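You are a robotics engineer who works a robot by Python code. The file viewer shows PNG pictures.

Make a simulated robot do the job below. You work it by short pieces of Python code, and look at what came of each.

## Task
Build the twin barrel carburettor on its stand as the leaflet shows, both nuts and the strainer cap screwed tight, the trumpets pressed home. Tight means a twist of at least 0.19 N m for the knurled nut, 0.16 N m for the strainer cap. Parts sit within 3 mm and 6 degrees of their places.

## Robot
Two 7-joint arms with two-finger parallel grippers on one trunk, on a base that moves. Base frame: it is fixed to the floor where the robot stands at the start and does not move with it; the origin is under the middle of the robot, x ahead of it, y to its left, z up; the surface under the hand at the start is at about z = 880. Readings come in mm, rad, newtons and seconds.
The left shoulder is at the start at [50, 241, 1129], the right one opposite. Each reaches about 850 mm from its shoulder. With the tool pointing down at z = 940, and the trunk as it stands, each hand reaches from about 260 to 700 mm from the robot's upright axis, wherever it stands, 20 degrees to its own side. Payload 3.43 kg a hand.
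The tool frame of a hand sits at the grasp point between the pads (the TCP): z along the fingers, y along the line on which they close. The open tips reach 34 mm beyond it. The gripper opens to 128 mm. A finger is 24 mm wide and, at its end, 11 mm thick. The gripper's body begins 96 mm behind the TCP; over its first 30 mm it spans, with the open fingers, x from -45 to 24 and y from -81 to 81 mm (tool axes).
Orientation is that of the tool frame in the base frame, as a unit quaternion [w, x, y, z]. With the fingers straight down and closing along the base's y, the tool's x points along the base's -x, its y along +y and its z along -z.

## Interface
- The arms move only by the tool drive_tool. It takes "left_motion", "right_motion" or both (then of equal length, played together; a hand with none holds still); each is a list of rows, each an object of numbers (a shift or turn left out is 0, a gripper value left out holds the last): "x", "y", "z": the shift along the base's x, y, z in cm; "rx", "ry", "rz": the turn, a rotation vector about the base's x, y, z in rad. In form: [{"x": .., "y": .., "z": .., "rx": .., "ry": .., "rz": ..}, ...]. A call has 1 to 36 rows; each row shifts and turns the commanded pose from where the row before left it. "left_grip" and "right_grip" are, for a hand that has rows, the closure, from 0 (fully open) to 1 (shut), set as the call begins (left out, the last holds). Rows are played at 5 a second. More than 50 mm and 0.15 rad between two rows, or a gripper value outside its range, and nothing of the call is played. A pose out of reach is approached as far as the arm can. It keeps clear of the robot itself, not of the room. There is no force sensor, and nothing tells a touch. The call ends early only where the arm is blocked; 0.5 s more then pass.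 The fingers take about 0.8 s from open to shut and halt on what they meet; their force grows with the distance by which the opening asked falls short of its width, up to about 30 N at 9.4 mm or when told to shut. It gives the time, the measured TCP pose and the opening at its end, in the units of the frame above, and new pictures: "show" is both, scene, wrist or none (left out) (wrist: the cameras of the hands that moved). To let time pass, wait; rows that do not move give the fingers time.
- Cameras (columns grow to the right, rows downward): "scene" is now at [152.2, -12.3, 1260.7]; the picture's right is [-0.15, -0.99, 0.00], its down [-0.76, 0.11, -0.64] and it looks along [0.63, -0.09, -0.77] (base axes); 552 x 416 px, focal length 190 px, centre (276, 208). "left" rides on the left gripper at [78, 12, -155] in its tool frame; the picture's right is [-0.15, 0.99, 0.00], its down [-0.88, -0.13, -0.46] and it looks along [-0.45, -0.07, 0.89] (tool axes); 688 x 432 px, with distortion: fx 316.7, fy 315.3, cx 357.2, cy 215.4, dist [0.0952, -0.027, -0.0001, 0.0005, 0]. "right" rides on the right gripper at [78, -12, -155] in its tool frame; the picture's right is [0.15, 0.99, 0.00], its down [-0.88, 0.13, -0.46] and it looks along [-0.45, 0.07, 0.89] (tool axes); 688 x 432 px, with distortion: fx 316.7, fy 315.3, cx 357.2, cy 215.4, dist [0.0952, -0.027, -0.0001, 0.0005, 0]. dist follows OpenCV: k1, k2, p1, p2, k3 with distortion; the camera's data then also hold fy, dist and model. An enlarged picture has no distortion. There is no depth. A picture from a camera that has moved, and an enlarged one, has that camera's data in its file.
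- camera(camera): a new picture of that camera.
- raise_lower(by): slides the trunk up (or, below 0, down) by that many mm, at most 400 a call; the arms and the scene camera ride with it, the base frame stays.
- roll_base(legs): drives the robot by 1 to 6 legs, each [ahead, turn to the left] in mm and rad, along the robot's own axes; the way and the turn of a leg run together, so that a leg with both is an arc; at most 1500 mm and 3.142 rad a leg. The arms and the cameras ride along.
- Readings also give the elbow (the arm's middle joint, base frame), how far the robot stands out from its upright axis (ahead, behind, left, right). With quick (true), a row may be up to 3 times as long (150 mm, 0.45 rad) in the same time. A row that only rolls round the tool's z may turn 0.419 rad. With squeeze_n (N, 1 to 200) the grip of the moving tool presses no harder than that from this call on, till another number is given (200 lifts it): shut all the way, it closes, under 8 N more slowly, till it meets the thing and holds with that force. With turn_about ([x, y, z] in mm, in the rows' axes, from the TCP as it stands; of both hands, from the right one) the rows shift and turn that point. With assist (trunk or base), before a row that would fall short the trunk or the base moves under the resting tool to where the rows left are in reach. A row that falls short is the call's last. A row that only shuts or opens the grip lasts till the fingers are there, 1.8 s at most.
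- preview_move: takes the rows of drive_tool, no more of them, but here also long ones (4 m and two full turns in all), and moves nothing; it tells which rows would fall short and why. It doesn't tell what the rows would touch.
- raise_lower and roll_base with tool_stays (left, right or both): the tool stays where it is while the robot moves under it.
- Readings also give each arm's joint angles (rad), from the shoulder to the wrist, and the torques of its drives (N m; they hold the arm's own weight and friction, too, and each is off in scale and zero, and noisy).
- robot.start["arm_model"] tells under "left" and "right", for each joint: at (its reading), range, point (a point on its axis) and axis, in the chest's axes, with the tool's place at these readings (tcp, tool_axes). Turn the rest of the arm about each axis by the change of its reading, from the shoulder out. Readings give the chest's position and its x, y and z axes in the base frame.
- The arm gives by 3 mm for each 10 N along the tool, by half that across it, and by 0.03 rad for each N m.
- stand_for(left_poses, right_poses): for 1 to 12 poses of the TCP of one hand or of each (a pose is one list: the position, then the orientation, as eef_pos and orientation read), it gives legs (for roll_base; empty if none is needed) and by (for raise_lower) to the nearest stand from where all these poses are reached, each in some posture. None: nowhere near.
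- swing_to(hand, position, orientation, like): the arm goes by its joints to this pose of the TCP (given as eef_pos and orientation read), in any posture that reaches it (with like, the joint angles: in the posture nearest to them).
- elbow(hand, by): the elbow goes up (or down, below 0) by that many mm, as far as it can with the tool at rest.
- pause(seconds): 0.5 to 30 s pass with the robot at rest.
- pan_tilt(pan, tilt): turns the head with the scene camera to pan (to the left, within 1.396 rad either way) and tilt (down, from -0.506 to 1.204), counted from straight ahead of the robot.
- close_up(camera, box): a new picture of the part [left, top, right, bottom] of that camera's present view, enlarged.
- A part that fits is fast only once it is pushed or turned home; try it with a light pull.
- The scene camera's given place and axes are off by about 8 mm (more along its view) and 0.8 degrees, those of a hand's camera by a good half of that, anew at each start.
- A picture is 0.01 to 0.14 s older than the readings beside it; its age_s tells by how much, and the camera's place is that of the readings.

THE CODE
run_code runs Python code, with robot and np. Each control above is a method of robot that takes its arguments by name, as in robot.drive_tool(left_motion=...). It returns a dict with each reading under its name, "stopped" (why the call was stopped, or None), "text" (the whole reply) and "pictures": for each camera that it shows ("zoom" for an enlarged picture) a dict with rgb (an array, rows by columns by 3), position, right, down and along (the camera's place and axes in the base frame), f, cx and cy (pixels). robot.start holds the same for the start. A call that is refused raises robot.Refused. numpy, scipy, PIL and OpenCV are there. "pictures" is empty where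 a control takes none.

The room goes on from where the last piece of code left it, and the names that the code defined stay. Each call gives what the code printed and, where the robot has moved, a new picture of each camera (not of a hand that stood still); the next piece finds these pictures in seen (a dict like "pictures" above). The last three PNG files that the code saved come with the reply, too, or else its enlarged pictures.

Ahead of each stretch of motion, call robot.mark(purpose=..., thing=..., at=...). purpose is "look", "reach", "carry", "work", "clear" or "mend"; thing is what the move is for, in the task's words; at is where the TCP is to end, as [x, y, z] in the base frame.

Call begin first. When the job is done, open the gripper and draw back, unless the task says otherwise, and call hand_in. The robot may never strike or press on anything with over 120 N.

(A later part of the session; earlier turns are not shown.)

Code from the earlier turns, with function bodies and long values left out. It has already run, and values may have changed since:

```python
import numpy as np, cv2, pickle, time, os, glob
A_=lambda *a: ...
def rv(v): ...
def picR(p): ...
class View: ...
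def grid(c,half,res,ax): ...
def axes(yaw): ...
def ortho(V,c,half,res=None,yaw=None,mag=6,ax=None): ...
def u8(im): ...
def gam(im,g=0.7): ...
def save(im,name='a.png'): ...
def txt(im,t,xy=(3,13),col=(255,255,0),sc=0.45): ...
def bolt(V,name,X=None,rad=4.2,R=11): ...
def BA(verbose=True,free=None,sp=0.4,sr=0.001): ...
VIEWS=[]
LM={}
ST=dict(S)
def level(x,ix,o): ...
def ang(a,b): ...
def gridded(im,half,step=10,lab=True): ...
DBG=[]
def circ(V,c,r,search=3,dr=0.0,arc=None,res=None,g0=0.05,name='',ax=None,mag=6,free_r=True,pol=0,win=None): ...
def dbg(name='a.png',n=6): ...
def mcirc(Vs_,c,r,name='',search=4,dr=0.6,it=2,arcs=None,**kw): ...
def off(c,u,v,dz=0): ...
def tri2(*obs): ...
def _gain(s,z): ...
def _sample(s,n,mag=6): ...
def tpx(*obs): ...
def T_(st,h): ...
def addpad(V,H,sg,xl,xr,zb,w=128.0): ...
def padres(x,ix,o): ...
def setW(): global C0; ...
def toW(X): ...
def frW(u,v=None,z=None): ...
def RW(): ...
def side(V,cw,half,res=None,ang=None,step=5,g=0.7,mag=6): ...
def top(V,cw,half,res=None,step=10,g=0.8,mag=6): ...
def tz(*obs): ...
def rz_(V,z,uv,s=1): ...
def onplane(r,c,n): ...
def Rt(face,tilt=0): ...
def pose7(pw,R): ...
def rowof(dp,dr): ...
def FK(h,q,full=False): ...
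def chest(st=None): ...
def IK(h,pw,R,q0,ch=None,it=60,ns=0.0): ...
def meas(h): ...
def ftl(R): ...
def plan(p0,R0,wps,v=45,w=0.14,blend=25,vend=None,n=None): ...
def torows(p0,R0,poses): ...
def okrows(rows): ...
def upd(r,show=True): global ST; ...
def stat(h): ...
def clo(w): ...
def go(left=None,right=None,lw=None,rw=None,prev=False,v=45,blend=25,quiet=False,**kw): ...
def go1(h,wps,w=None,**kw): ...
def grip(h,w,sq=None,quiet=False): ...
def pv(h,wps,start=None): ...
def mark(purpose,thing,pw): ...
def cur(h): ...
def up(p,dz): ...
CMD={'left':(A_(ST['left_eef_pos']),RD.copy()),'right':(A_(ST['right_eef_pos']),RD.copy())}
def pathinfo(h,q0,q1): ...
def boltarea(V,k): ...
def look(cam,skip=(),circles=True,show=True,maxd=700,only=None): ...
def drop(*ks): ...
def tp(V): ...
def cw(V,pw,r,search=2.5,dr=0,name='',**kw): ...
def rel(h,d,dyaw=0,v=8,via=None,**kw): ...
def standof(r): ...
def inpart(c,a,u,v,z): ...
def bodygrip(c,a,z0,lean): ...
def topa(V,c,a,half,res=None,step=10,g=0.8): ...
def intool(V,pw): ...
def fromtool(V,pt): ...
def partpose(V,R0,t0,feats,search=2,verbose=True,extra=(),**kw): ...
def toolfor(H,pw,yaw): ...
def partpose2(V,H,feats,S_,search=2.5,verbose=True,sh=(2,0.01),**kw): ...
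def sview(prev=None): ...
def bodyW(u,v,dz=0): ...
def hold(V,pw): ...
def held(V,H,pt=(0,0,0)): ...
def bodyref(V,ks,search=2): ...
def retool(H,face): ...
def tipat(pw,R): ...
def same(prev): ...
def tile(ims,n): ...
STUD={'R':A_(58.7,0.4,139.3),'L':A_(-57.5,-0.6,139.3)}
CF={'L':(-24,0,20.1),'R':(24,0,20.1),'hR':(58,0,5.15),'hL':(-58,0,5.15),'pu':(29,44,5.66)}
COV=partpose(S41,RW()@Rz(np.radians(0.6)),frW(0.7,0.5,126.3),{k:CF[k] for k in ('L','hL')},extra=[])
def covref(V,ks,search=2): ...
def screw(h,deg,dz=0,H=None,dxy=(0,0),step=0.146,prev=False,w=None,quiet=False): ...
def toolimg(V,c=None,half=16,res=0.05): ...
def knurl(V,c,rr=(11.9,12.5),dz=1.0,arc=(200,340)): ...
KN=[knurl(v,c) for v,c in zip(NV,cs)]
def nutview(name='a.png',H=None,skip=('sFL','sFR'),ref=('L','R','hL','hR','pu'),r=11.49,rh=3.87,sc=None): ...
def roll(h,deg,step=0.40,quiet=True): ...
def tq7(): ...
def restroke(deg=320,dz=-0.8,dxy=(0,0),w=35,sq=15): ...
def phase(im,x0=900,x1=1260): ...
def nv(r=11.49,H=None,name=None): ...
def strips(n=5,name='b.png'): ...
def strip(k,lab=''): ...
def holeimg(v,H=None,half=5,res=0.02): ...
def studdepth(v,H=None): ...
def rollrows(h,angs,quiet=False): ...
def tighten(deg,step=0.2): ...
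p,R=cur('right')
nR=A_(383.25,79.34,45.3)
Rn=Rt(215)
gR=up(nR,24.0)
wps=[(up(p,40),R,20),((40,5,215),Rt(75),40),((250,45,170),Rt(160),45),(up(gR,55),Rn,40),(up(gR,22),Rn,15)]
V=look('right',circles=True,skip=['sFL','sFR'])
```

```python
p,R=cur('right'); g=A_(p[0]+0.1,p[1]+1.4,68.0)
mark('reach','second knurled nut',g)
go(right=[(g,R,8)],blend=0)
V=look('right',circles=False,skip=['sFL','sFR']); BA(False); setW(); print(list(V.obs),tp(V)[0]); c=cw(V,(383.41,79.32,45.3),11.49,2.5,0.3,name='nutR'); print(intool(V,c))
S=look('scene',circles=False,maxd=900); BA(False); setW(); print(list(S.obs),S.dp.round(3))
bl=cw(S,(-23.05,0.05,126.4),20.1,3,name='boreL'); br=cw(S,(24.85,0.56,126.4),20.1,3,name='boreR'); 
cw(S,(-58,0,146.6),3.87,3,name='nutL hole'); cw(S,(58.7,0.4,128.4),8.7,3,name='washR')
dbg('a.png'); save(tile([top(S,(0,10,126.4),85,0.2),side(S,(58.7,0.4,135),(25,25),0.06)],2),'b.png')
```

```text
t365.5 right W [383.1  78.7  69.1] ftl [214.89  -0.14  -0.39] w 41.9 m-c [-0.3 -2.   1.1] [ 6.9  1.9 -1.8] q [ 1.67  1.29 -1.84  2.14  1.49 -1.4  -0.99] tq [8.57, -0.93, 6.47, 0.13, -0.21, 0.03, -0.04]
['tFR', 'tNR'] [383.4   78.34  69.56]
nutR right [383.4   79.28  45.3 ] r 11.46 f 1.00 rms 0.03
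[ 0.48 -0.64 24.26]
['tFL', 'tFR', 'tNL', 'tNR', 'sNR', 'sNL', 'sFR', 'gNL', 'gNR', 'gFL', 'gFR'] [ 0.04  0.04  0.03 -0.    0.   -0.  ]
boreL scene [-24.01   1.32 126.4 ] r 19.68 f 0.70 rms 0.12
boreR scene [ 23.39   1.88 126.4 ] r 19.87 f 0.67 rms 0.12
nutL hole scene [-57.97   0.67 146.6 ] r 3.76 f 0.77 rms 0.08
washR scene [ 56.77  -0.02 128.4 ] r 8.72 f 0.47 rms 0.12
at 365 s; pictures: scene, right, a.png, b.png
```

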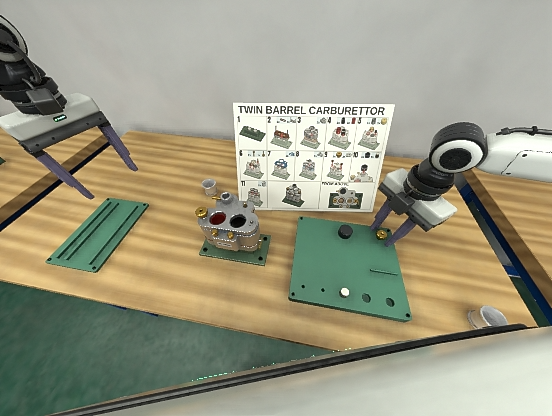

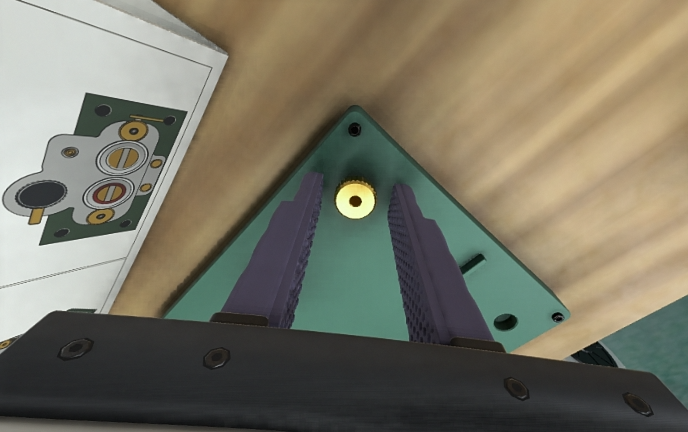

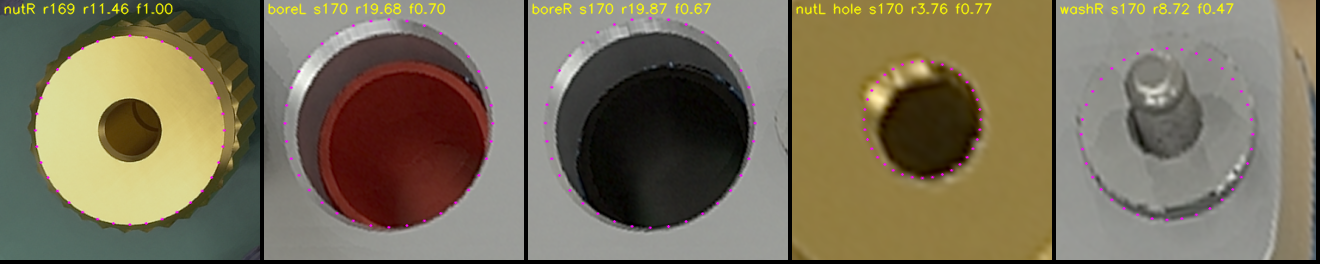

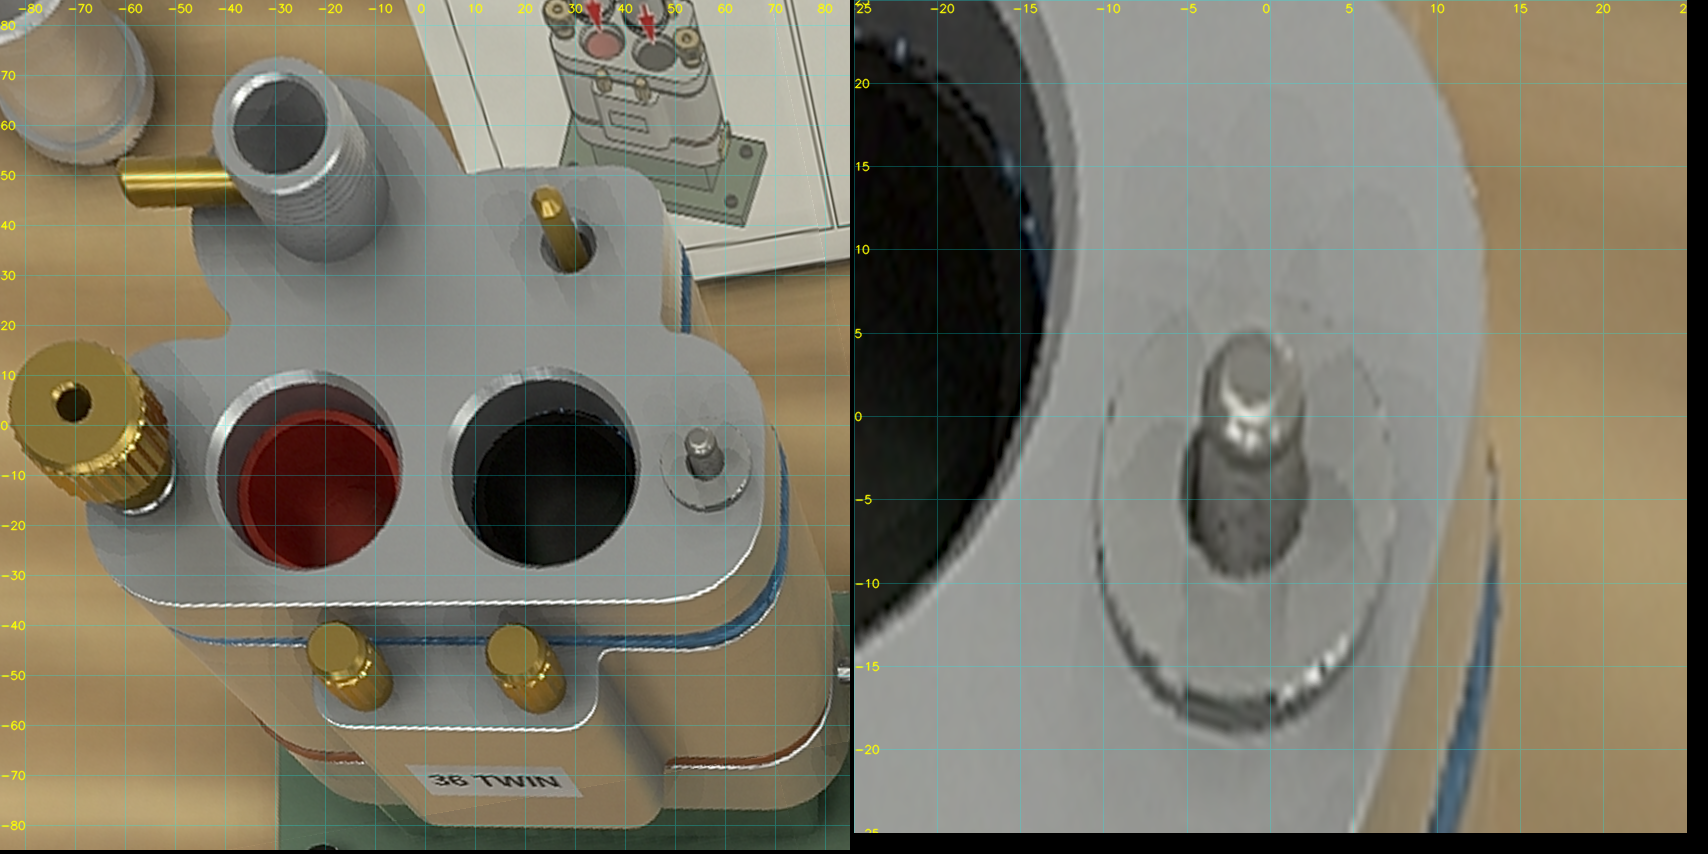

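```python
grip('right',0,sq=15)
V=look('right',circles=False,skip=['sFL','sFR']); BA(False); setW(); c=cw(V,(383.41,79.32,45.2),11.49,2.5,0.3,name='nutR'); HOLD=hold(V,c); print(HOLD[1])
DBG.clear()
p,R=cur('right'); R2_=Rt(342); g2=A_(57.6,1.0,190)
wps=[(up(p,35),R,20),((250,50,170),Rt(265),35),((130,15,206),Rt(315),35),(up(g2,14),R2_,30),(up(g2,8),R2_,7)]
go(right=wps,prev=True)
q,e1,e2=IK('right',g2,R2_,A_([1.6,0.2,-1.5,1.6,1.6,-1.5,-2.6])); print(q.round(2),e1,e2)
```

```text
t366.8 right W [383.1  78.6  69.2] ftl [214.89  -0.14  -0.39] w 24.4 m-c [-0.2 -2.1  1.2] [ 6.9  1.9 -1.8] q [ 1.67  1.29 -1.84  2.14  1.49 -1.4  -0.99] tq [8.79, -1.18, 6.35, -0.62, -0.05, 0.03, -0.1]
nutR right [383.74  78.66  45.2 ] r 11.47 f 1.00 rms 0.03
[ 0.44 -0.01 24.33]
preview 20 every row is in reach
[ 1.7   0.21 -1.48  1.69  1.71 -1.68 -2.57] 2.5123991361279455e-13 7.203946283668498e-16
at 367 s; pictures: scene, right, 1658_zoom.png, 1659_zoom.png, 1660_zoom.png
```

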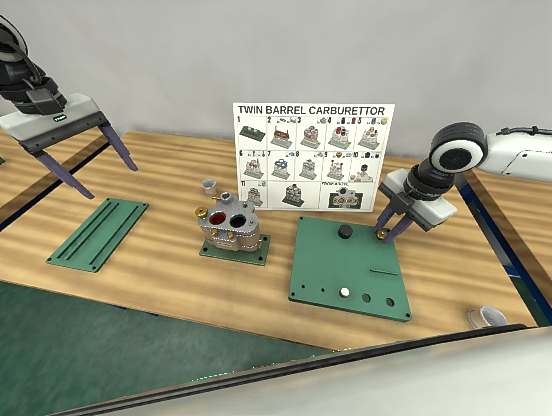

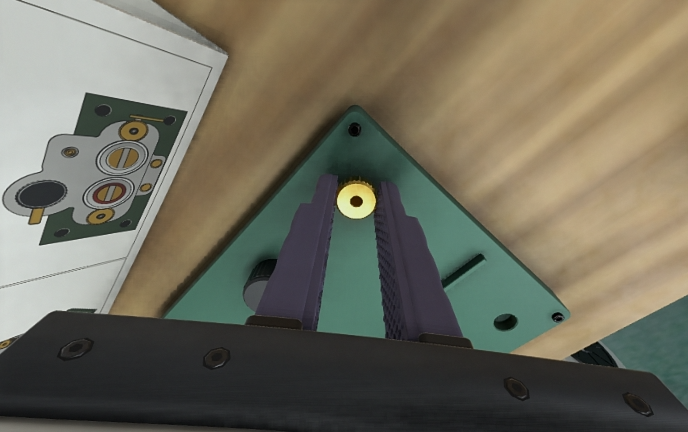

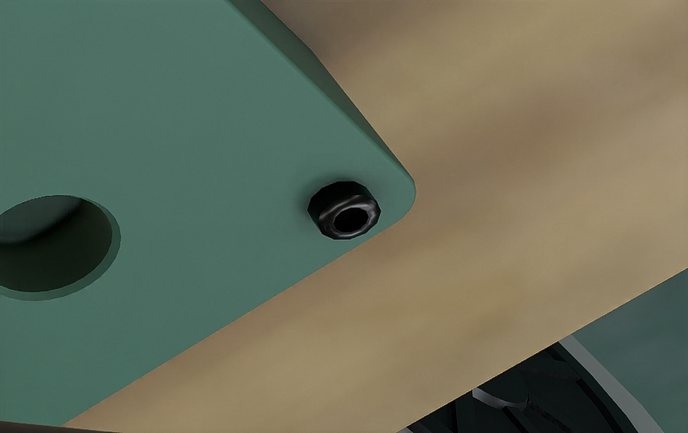

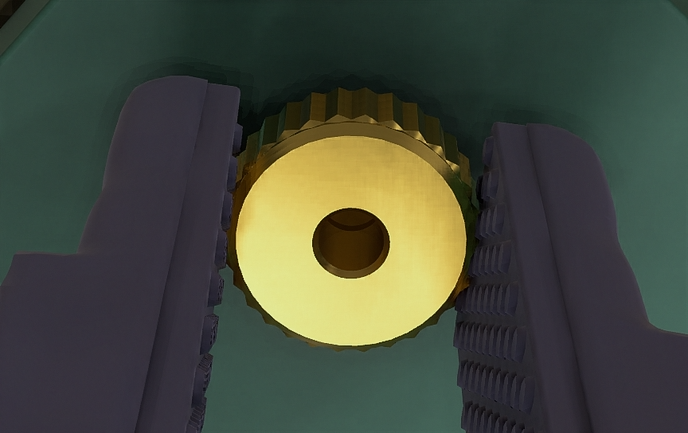

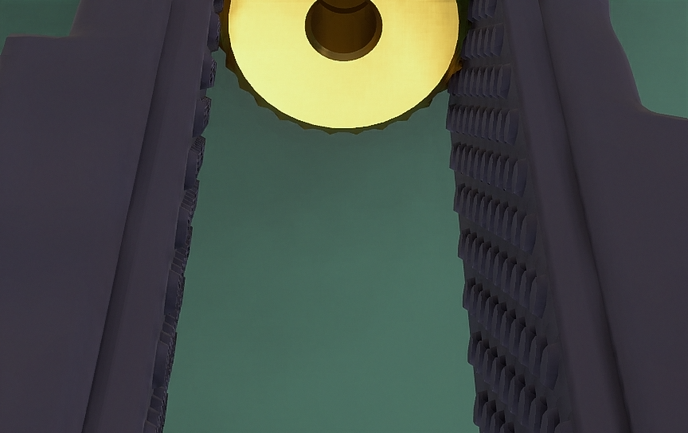

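```python
p,R=cur('right'); R2_=Rt(351); g2=A_(57.9,1.0,190)
wps=[(up(p,35),R,20),((260,50,175),Rt(265),35),((135,15,222),Rt(320),35),(up(g2,28),R2_,30)]
mark('carry','second knurled nut',up(g2,-15))
go(right=wps,blend=25)
V=look('right',circles=False,skip=['sFL','sFR']); S=look('scene',circles=False,maxd=900); BA(2); setW(); print(list(V.obs),tp(V)[0],ftl(tp(V)[1]))
c=cw(V,held(V,HOLD),11.49,2.5,0.3,name='nutR'); print(intool(V,c)); DBG.clear()
save(tile([top(V,(57.5,1,139.3),12,0.03,step=2),top(S,(57.5,1,139.3),12,0.03,step=2)],2),'b.png'); VS_=V; SS_=S
```

```text
t371.4 right W [ 59.4  -1.1 220.2] ftl [-8.95 -0.45  0.14] w 24.4 m-c [ 1.5 -2.1  2.2] [3.6 7.4 0.9] q [ 1.82  0.21 -1.51  1.67  1.82 -1.65 -2.74] tq [13.11, 0.84, 7.26, -1.43, -0.06, 0.06, -0.06]
scene [-7.29  5.17  0.79 -8.02  3.17  4.4 ] sd [0.2  0.32 0.35 0.4  0.34 0.32]
left [-1.74 -0.33  1.57 12.91  1.02  1.3 ] sd [0.16 0.17 0.39 0.69 0.68 0.44]
right [ 0.76  2.08  6.89  0.29 -4.72  4.98] sd [0.09 0.08 0.38 0.26 0.23 0.29]
172 right n 2 rms 0.03 dp [ 0.62  0.76 -0.56  0.58 -0.34  0.25] []
173 scene n 11 rms 0.03 dp [ 0.02  0.08  0.01 -0.05  0.05 -0.03] []
['tFL', 'tNL'] [ 58.52  -0.78 219.66] [-8.92 -0.37  0.04]
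nutR right [ 57.91  -0.68 195.33] r 11.46 f 1.00 rms 0.03
[ 0.46 -0.02 24.33]
at 371 s; pictures: scene, right, b.png
```

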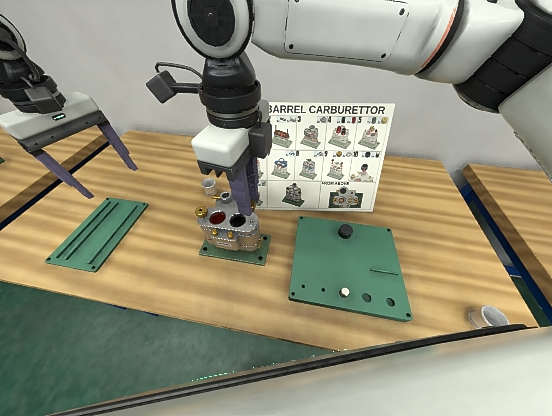

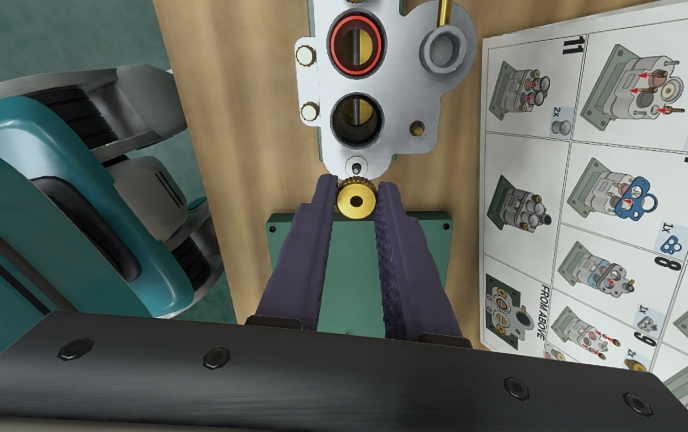

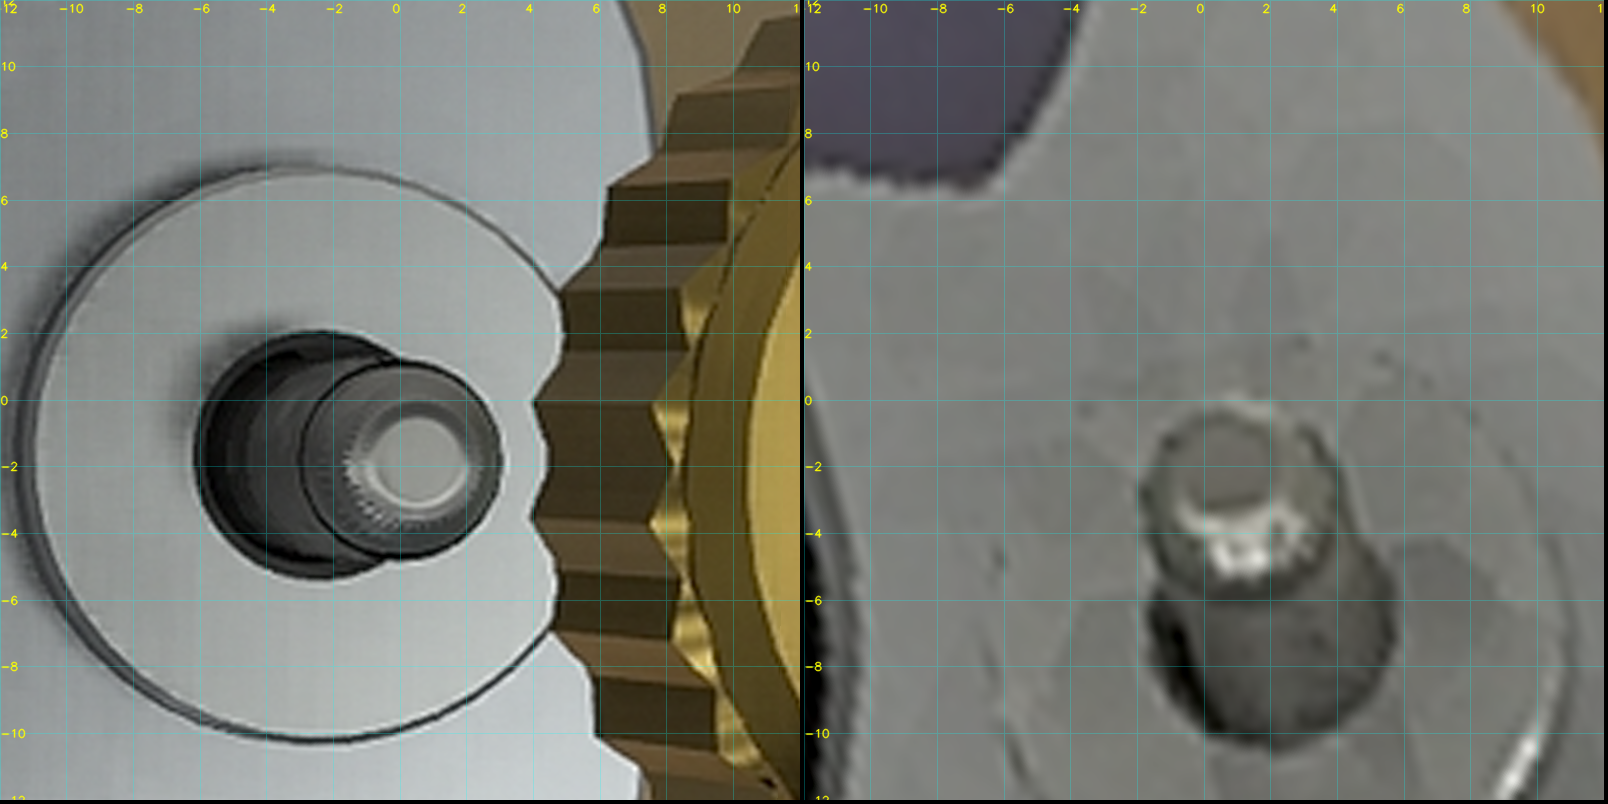

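```python
STUD['R']=A_(58.1,-0.8,139.3)
for k in ('CL','CR','Cpu','ChL','ChR'):
    if k in LM:
        for v in VIEWS:
            if k in v.obs: v.obs[k+'old']=v.obs.pop(k)
        LM[k+'old']=LM.pop(k)
def cref(V,ks=('L','R','pu'),z=127.5):
    for k in ks:
        f=CF[k]; X=LM.get('C'+k,COV[1]+COV[0]@A_(f[0],f[1],0)+A_(0,0,z-126.4))
        if not V.vis(X,8): continue
        c,rr,fr,rms=circ(V,X,f[2],2.5,0.3,name=k)
        if fr>0.6 and abs(rr-f[2])<0.3: V.obs['C'+k]=(V.norm(c),0.1 if V.cam!='scene' else 0.2); LM.setdefault('C'+k,X.copy())
        else: txt(DBG[-1],'REJ',(3,45),(255,0,0),0.9)
cref(VS_); cref(SS_); BA(False); setW(); print({k:toW(LM[k]).round(2) for k in ('CL','CR','Cpu') if k in LM})
p,R=cur('right'); g=p+A_(0.3,-0.4,-31)
go(right=[(g,R,10)],blend=0)
V=look('right',circles=False,skip=['sFL','sFR']); cref(V); BA(2); setW(); print(list(V.obs),tp(V)[0],ftl(tp(V)[1]))
c=cw(V,held(V,HOLD),11.49,2.5,0.3,name='nutR'); print(intool(V,c)); dbg('a.png')
```

```text
{'CL': array([-23.97,   0.92, 127.58]), 'CR': array([ 24.24,   0.27, 127.47]), 'Cpu': array([ 29.78,  44.45, 127.59])}
t372.8 right W [ 58.2  -1.9 188.3] ftl [-9.11 -0.35  0.08] w 24.4 m-c [ 0.  -2.5  1.3] [ 2.3  5.9 -1.9] q [ 1.77  0.22 -1.56  1.7   1.77 -1.6  -2.73] tq [13.29, 0.51, 7.07, -1.39, -0.16, 0.05, -0.11]
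scene [-7.3   5.18  0.79 -8.02  3.18  4.41] sd [0.2  0.32 0.35 0.4  0.34 0.32]
left [-1.74 -0.33  1.58 12.9   1.03  1.31] sd [0.16 0.17 0.39 0.69 0.68 0.44]
right [ 0.76  2.08  6.9   0.28 -4.72  4.99] sd [0.09 0.08 0.38 0.26 0.23 0.29]
173 scene n 11 rms 0.03 dp [ 0.02  0.08  0.01 -0.05  0.04 -0.03] []
174 right n 5 rms 0.02 dp [ 0.48 -0.44  0.34 -0.19  0.41 -0.  ] []
['tFL', 'tNL', 'CL', 'CR', 'Cpu'] [ 58.48  -1.26 188.66] [-9.03 -0.34  0.09]
nutR right [ 57.9   -1.13 164.33] r 11.46 f 1.00 rms 0.03
[ 0.45 -0.01 24.33]
at 373 s; pictures: scene, right, a.png
```

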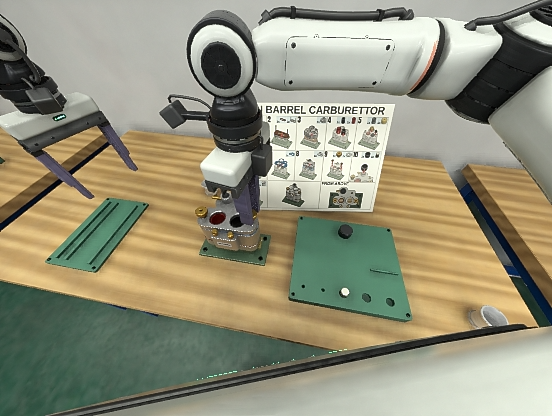

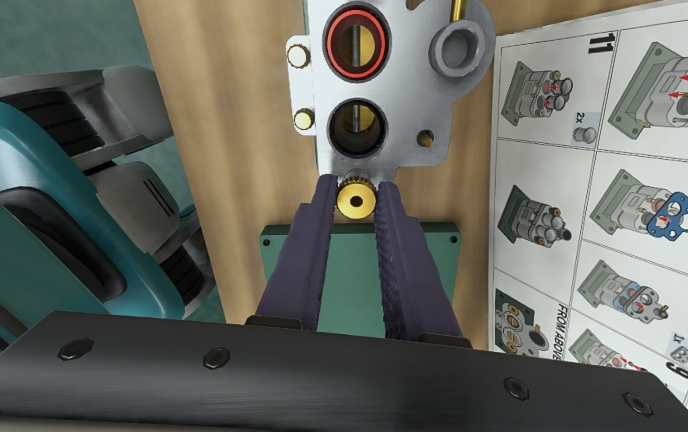

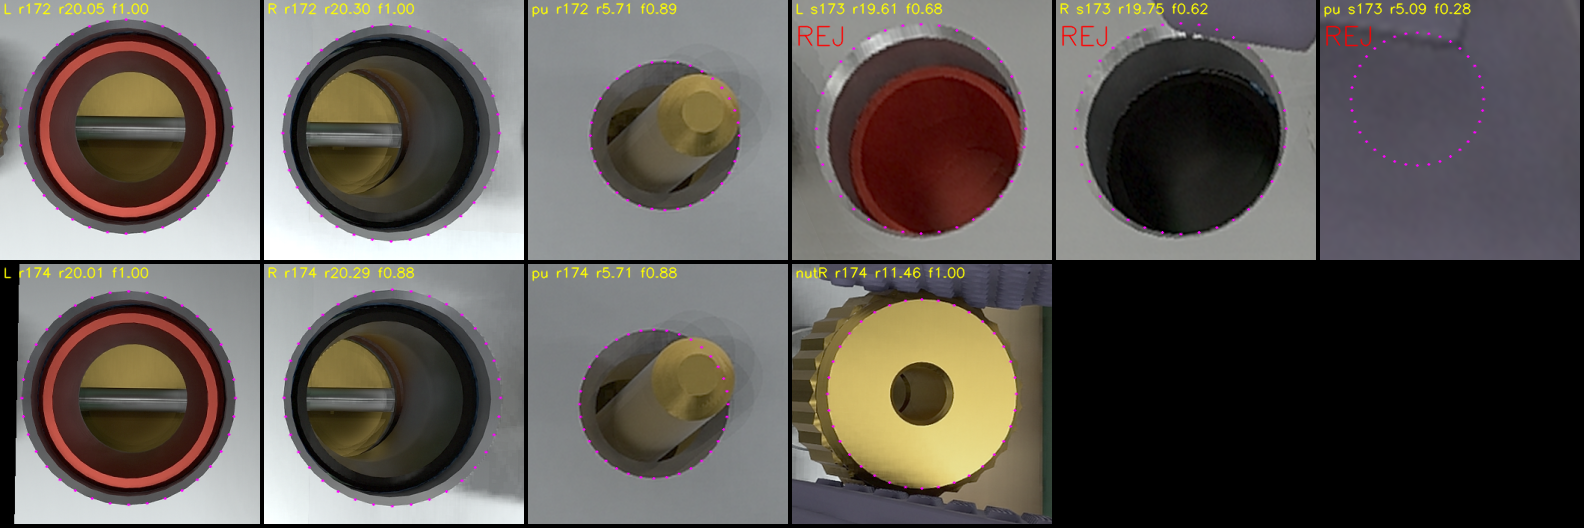

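```python
c1,r1=mcirc([VS_,SS_],frW((58.1,-0.8,131.5)),8.7,name='wash',search=3,dr=0.3,arcs={VS_.id:(60,300)})
print(tri2((VS_,frW((57.5-2.45,1-1.65,139.3))),(SS_,frW((57.5+2.1,1-7.0,139.3)))), toW(tri2((VS_,frW((57.5-2.45,1-1.65,139.3))),(SS_,frW((57.5+2.1,1-7.0,139.3))))[0]))
S0=VIEWS[170]
for nm,c in (('L',(-23.9,0.9,127)),('R',(24,0.3,129))):
    mcirc([VS_,V,S0],frW(c),20.1,name=nm,search=2,dr=0.1,arcs={S0.id:(20,200)})
mcirc([VS_,V,S0],frW((29.8,44.5,129)),5.65,name='pu',search=2,dr=0.1)
dbg('a.png')
save(side(S0,(0,-26,100),(90,45),0.1,ang=0),'b.png')
```

```text
wash [ 457.08   11.41 1011.47] W [ 57.64  -0.8  131.59] r 8.79 [8.73, 8.85] miss [0.08 0.08] f [0.72, 0.71]
(array([ 457.13,   11.5 , 1011.35]), array([0.1, 0.1])) [ 57.53  -0.78 131.48]
L [ 484.86   88.07 1006.57] W [-23.89   0.81 126.69] r 20.05 [20.12, 20.13, 19.88] miss [0.07 0.08 0.15] f [1.0, 1.0, 0.96]
R [ 468.77   42.82 1008.2 ] W [ 24.13   0.15 128.33] r 20.18 [20.23, 20.25, 20.07] miss [0.03 0.05 0.08] f [0.99, 0.92, 0.82]
pu [ 508.59   23.61 1008.88] W [ 29.49  44.04 129.01] r 5.66 [5.68, 5.68, 5.61] miss [0.03 0.01 0.02] f [0.89, 0.89, 0.75]
at 373 s; pictures: a.png, b.png
```

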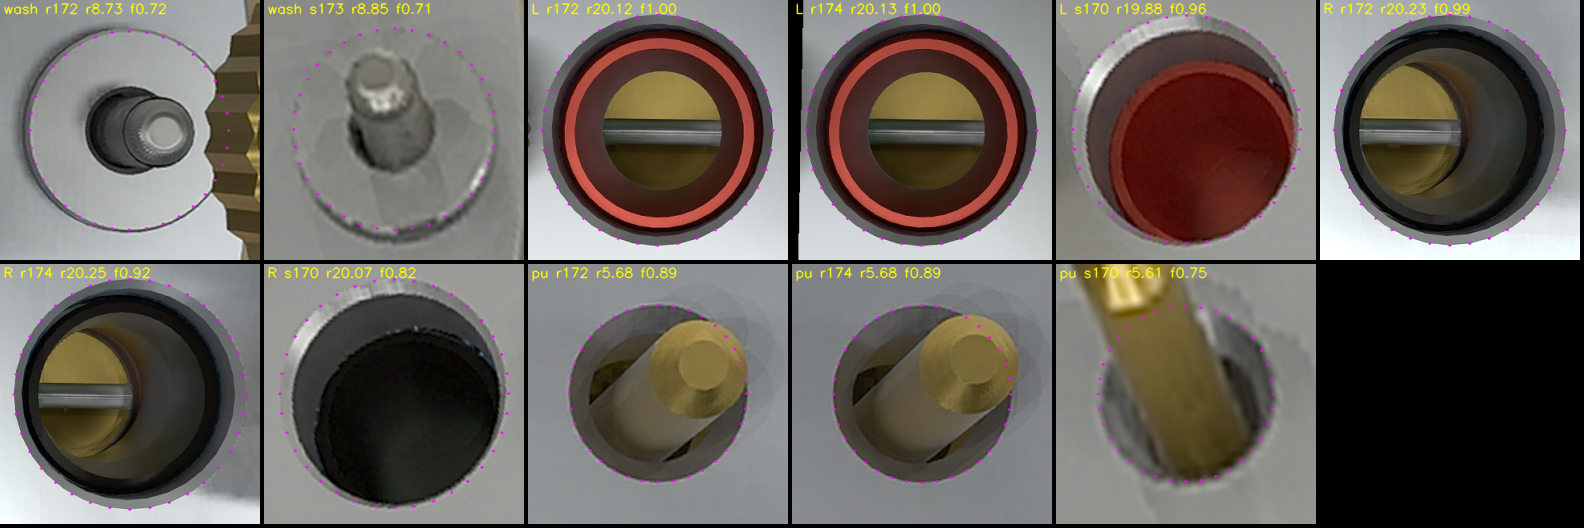

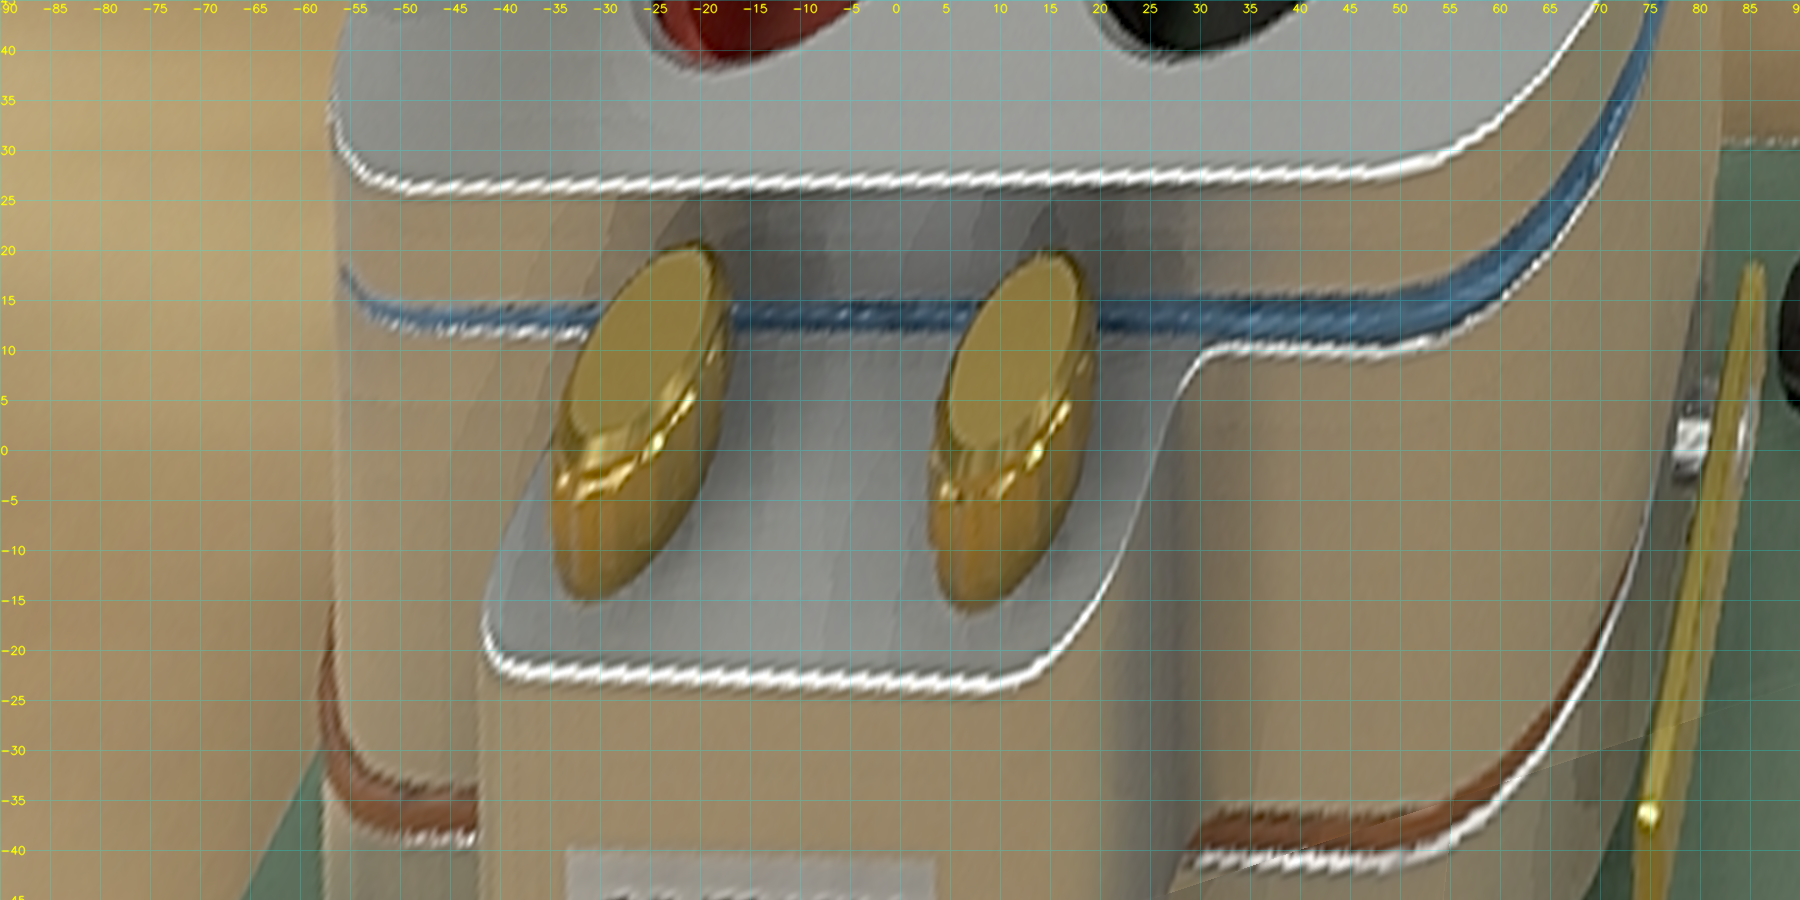

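```python
p,R=cur('right'); g=p+A_(0.15,0.35,-15.3)
go(right=[(p+A_(0.15,0.35,-4),R,4),(g,R,3.5)],blend=0)
def nv(r=11.49,H=None,refs=False):
    V=look('right',circles=False,skip=['sFL','sFR']); BA(False); setW()
    pn=held(V,H or HOLD); c,rr,f,rms=circ(V,frW(pn),r,2.5,0.4); o=V.pose()[1]; c2=toW(o+(c-o)*r/rr); c=toW(c); ct=intool(V,c); DBG.clear(); KN.append(knurl(V,ct))
    print('   face %.2f'%ftl(tp(V)[1])[0],'nut',c.round(2),'byR',c2.round(2),'r %.2f'%rr,'tool',ct.round(2),'phase %.2f amp %.2f'%phase(KN[-1]),'tq7',tq7(),'w',ST['right_grip_width'],len(V.obs))
    return V
V=nv(); S=sview(); save(side(S,(58.1,-0.8,140),(40,40),0.1),'c.png')
save(u8(np.clip((holeimg(V)[0]/255)**0.6*420,0,255)),'a.png')
```

```text
t374.1 right W [ 57.6  -1.7 175.2] ftl [-9.2  -0.41 -0.02] w 24.4 m-c [-0.7 -2.7  3.5] [ 0.8  7.2 -3.6] q [ 1.75  0.22 -1.57  1.71  1.74 -1.58 -2.73] tq [11.31, 0.12, 5.6, -0.83, -0.13, 0.18, 0.0]
   face -8.98 nut [ 57.76  -1.07 151.45] byR [ 57.94  -1.08 151.04] r 11.46 tool [ 0.57  0.02 24.33] phase 1.37 amp 0.96 tq7 0.0 w 24.4 2
at 378 s; pictures: scene, right, c.png, a.png
```

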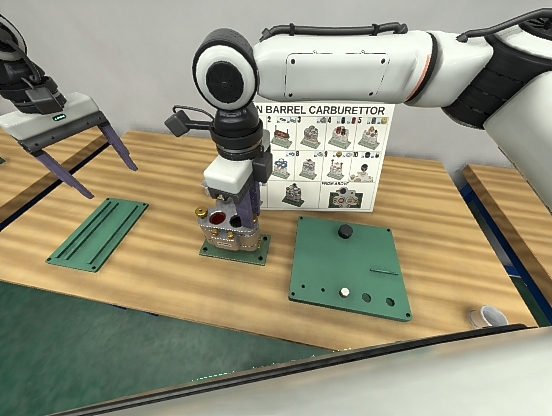

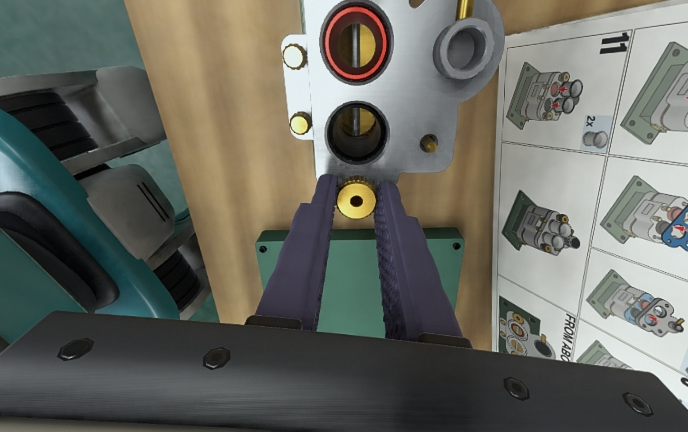

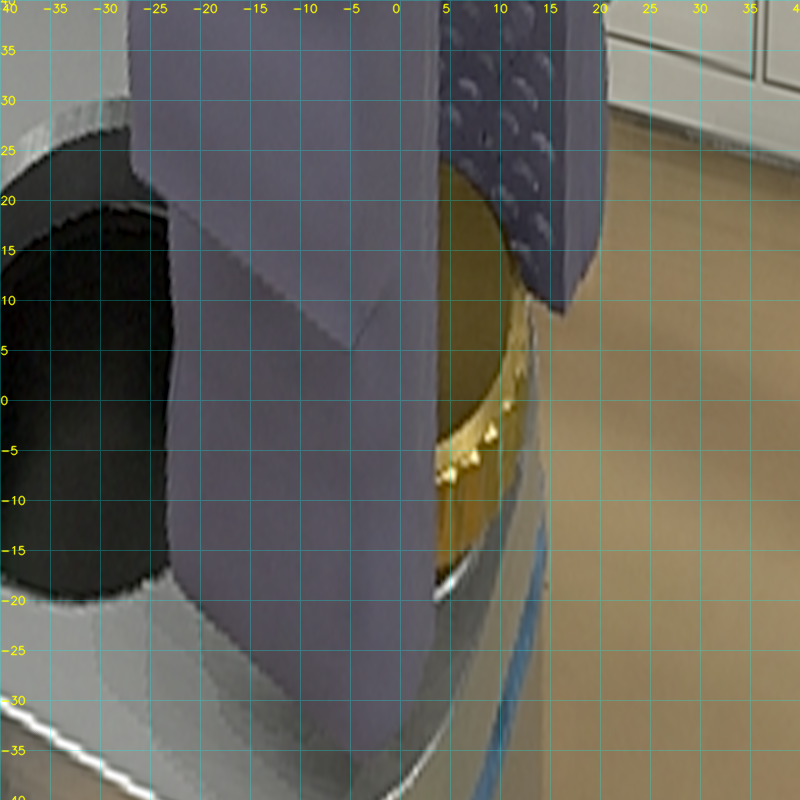

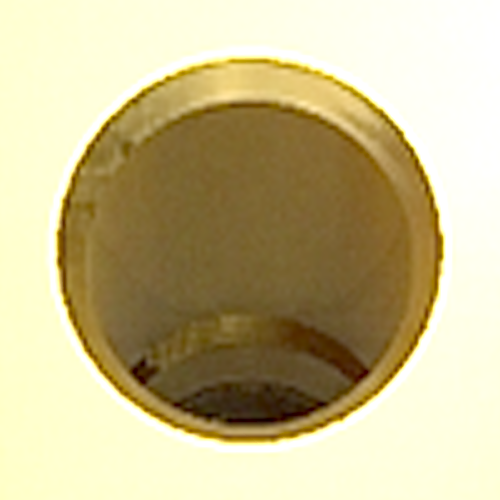

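```python
mark('work','screw the second knurled nut tight',up(cur('right')[0],-3))
roll('right',322,step=0.28,quiet=False)
V=nv(); print(np.round(studdepth(V),3))
save(u8(np.clip((holeimg(V)[0]/255)**0.6*420,0,255)),'a.png'); save(np.vstack(KN[-2:]),'b.png')
```

```text
t382.2 right W [ 57.5  -0.5 175.5] ftl [28.77 -0.51 -0.28] w 24.4 m-c [-0.9 -1.5  3.8] [-8.6  5.5 -4.1] q [ 2.22  0.09 -2.1   1.7   2.24 -1.12  2.67] tq [11.95, 1.33, 3.8, -3.02, -0.03, 0.08, 0.01]
   face 29.05 nut [ 57.77  -0.75 150.11] byR [ 57.7   -0.79 150.29] r 11.50 tool [ 0.18  0.02 24.33] phase 4.48 amp 0.91 tq7 0.01 w 24.4 3
[9.56 0.13 9.54]
at 382 s; pictures: scene, right, a.png, b.png
```

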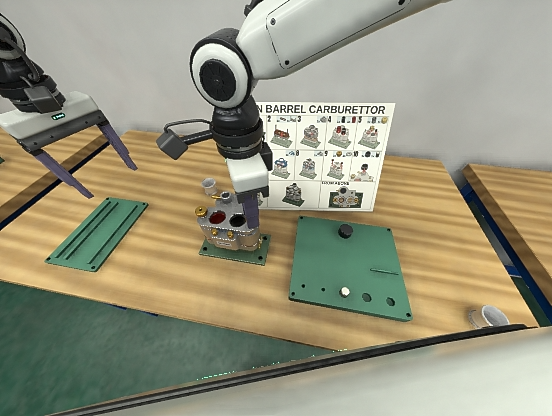

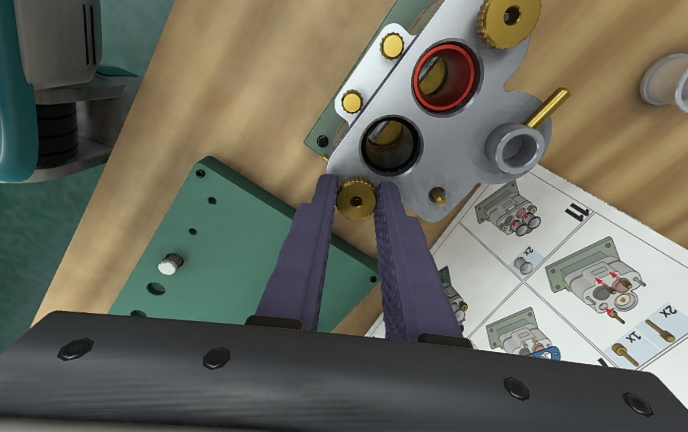

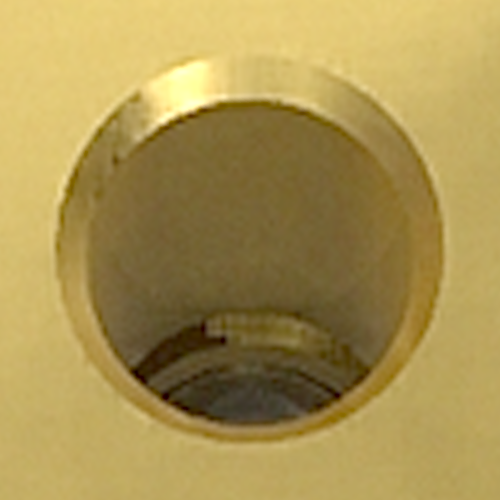

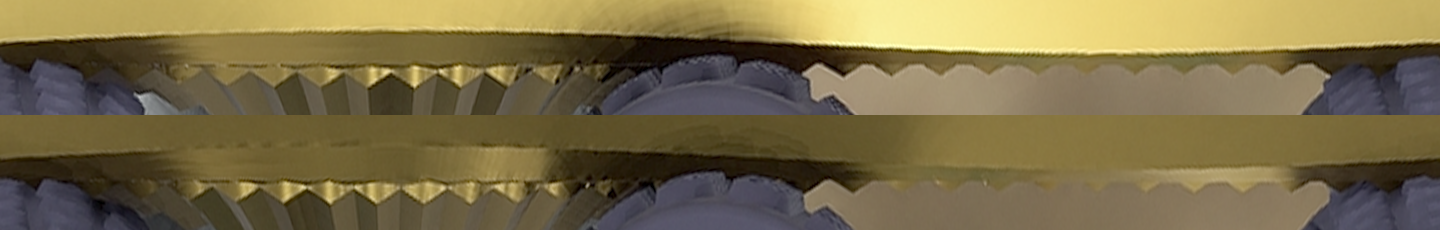

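```python
def holepic(V): return txt(u8(np.clip((holeimg(V)[0]/255)**0.6*420,0,255))[100:500,60:440],'%d f%.0f'%(V.id,ftl(tp(V)[1])[0]))
HP=[holepic(V)]
restroke(deg=322,dz=0,sq=200)
V=nv(); 
roll('right',330,step=0.33,quiet=False)
V=nv(); HP.append(holepic(V))
save(tile(HP,4),'a.png'); save(np.vstack(KN[-3:]),'b.png')
```

```text
t387.5 right W [ 58.2  -0.1 171.7] ftl [-9.36 -0.02 -0.26] w 23.7 m-c [-0.2 -1.   0. ] [-4.3  1.  -6.3] q [ 1.74  0.21 -1.57  1.7   1.74 -1.58 -2.73] tq [13.93, 0.71, 7.84, -2.44, -0.48, -0.11, -0.12]
   face -9.17 nut [ 58.81  -0.69 148.23] byR [ 57.96  -0.65 150.09] r 11.62 tool [-0.23  0.11 24.33] phase 4.28 amp 0.33 tq7 -0.12 w 23.7 2
t395.7 right W [ 58.4  -1.1 170.4] ftl [20.74 -0.25 -0.4 ] w 23.5 m-c [ 0.  -2.  -1.3] [-8.1  1.6 -4.7] q [ 2.23  0.08 -2.12  1.7   2.25 -1.1   2.8 ] tq [13.56, 2.74, 5.23, -4.16, -0.17, -0.81, -0.01]
   face 20.90 nut [ 58.86   0.22 146.83] byR [ 58.26  -0.09 148.29] r 11.59 tool [-1.04  0.1  24.32] phase 1.29 amp 0.85 tq7 -0.01 w 23.5 2
at 396 s; pictures: scene, right, a.png, b.png
```

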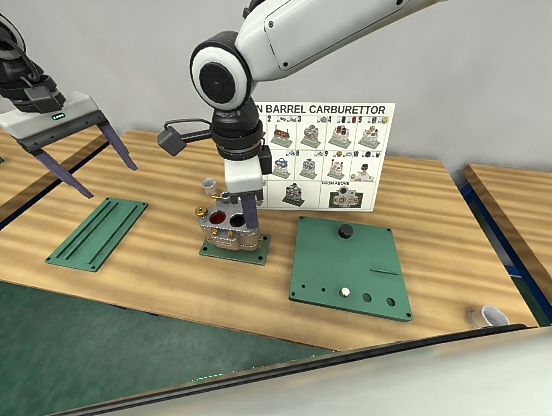

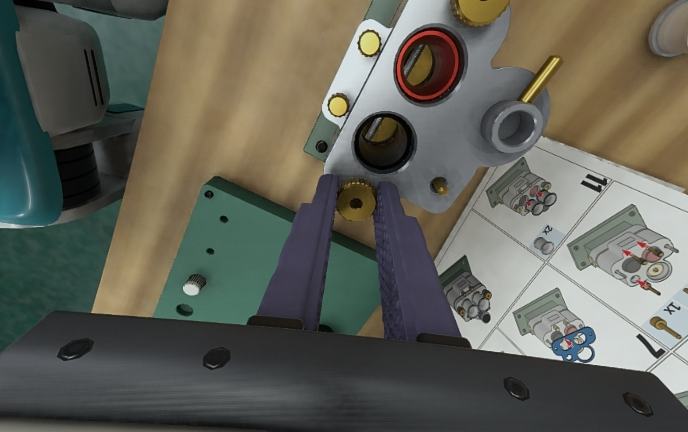

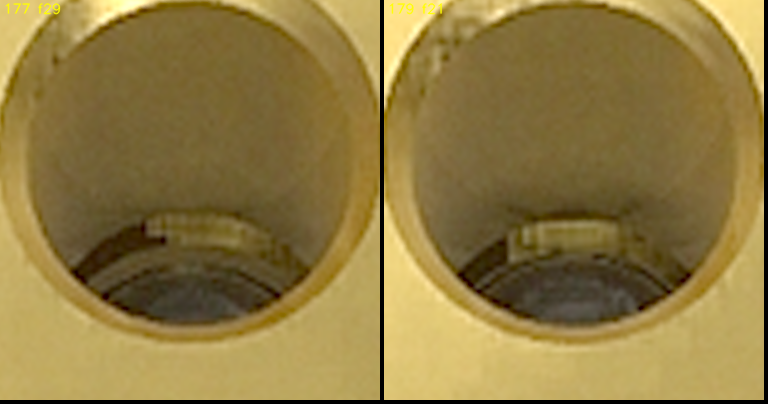

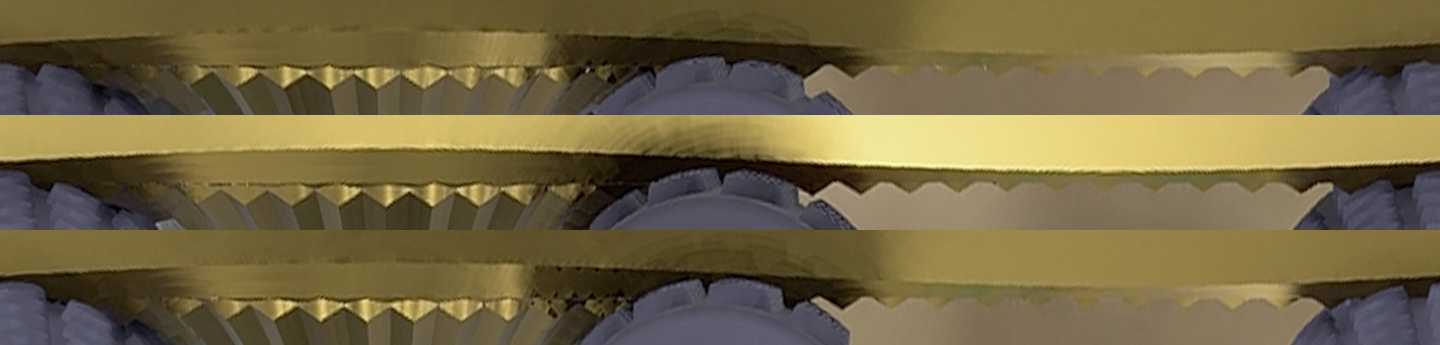

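```python
HOLD=(HOLD[0],A_(0,0,22.7))
for k in range(2):
    restroke(deg=330,dz=-0.6,sq=200)
    roll('right',330,step=0.3,quiet=False)
    V=nv(); HP.append(holepic(V)); print(np.round(studdepth(V),2))
save(tile(HP,4),'a.png'); save(np.vstack(KN[-3:]),'b.png')
S=sview(); save(side(S,(0,-26,100),(90,45),0.1,ang=0),'c.png')
```

```text
t402.0 right W [ 58.2  -0.7 172.2] ftl [-8.95  0.    0.  ] w 23.6 m-c [-0.2 -1.7  1. ] [-0.  -0.   0.9] q [ 1.74  0.21 -1.57  1.7   1.75 -1.59 -2.74] tq [13.35, -0.04, 7.01, -1.17, 0.04, 0.19, -0.07]
t406.6 right W [ 57.8  -1.1 171.1] ftl [20.57 -0.   -0.16] w 23.6 m-c [-0.6 -2.1 -0.1] [-2.7 -1.  -7.5] q [ 2.22  0.08 -2.1   1.7   2.23 -1.12  2.82] tq [11.82, 1.08, 5.15, -2.35, 0.55, 0.05, 0.04]
   face 20.81 nut [ 57.71  -0.39 148.71] byR [ 58.19  -0.14 147.52] r 11.41 tool [ 0.83 -0.   22.7 ] phase 10.05 amp 0.84 tq7 0.04 w 23.6 2
[10.44 -0.01 10.45]
t412.1 right W [ 58.4  -0.4 172.4] ftl [-9.2  -0.12 -0.2 ] w 23.6 m-c [ 0.  -1.4  1.8] [-3.1  2.6 -3.6] q [ 1.74  0.21 -1.56  1.7   1.74 -1.59 -2.73] tq [13.23, 0.19, 7.14, -1.47, -0.07, 0.03, -0.05]
t416.8 right W [ 59.3  -0.8 171.3] ftl [20.57  0.    0.  ] w 23.3 m-c [ 0.9 -1.8  0.7] [-0.   0.  -7.5] q [ 2.2   0.09 -2.08  1.71  2.21 -1.13  2.84] tq [12.28, 1.71, 5.58, -3.5, 0.38, -0.14, 0.04]
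   face 20.68 nut [ 57.62  -1.04 148.3 ] byR [ 58.14  -0.76 147.  ] r 11.40 tool [ 1.06 -0.01 22.7 ] phase 3.84 amp 0.93 tq7 0.04 w 23.3 2
[ 9.43 -0.    9.45]
at 417 s; pictures: scene, a.png, b.png, c.png
```

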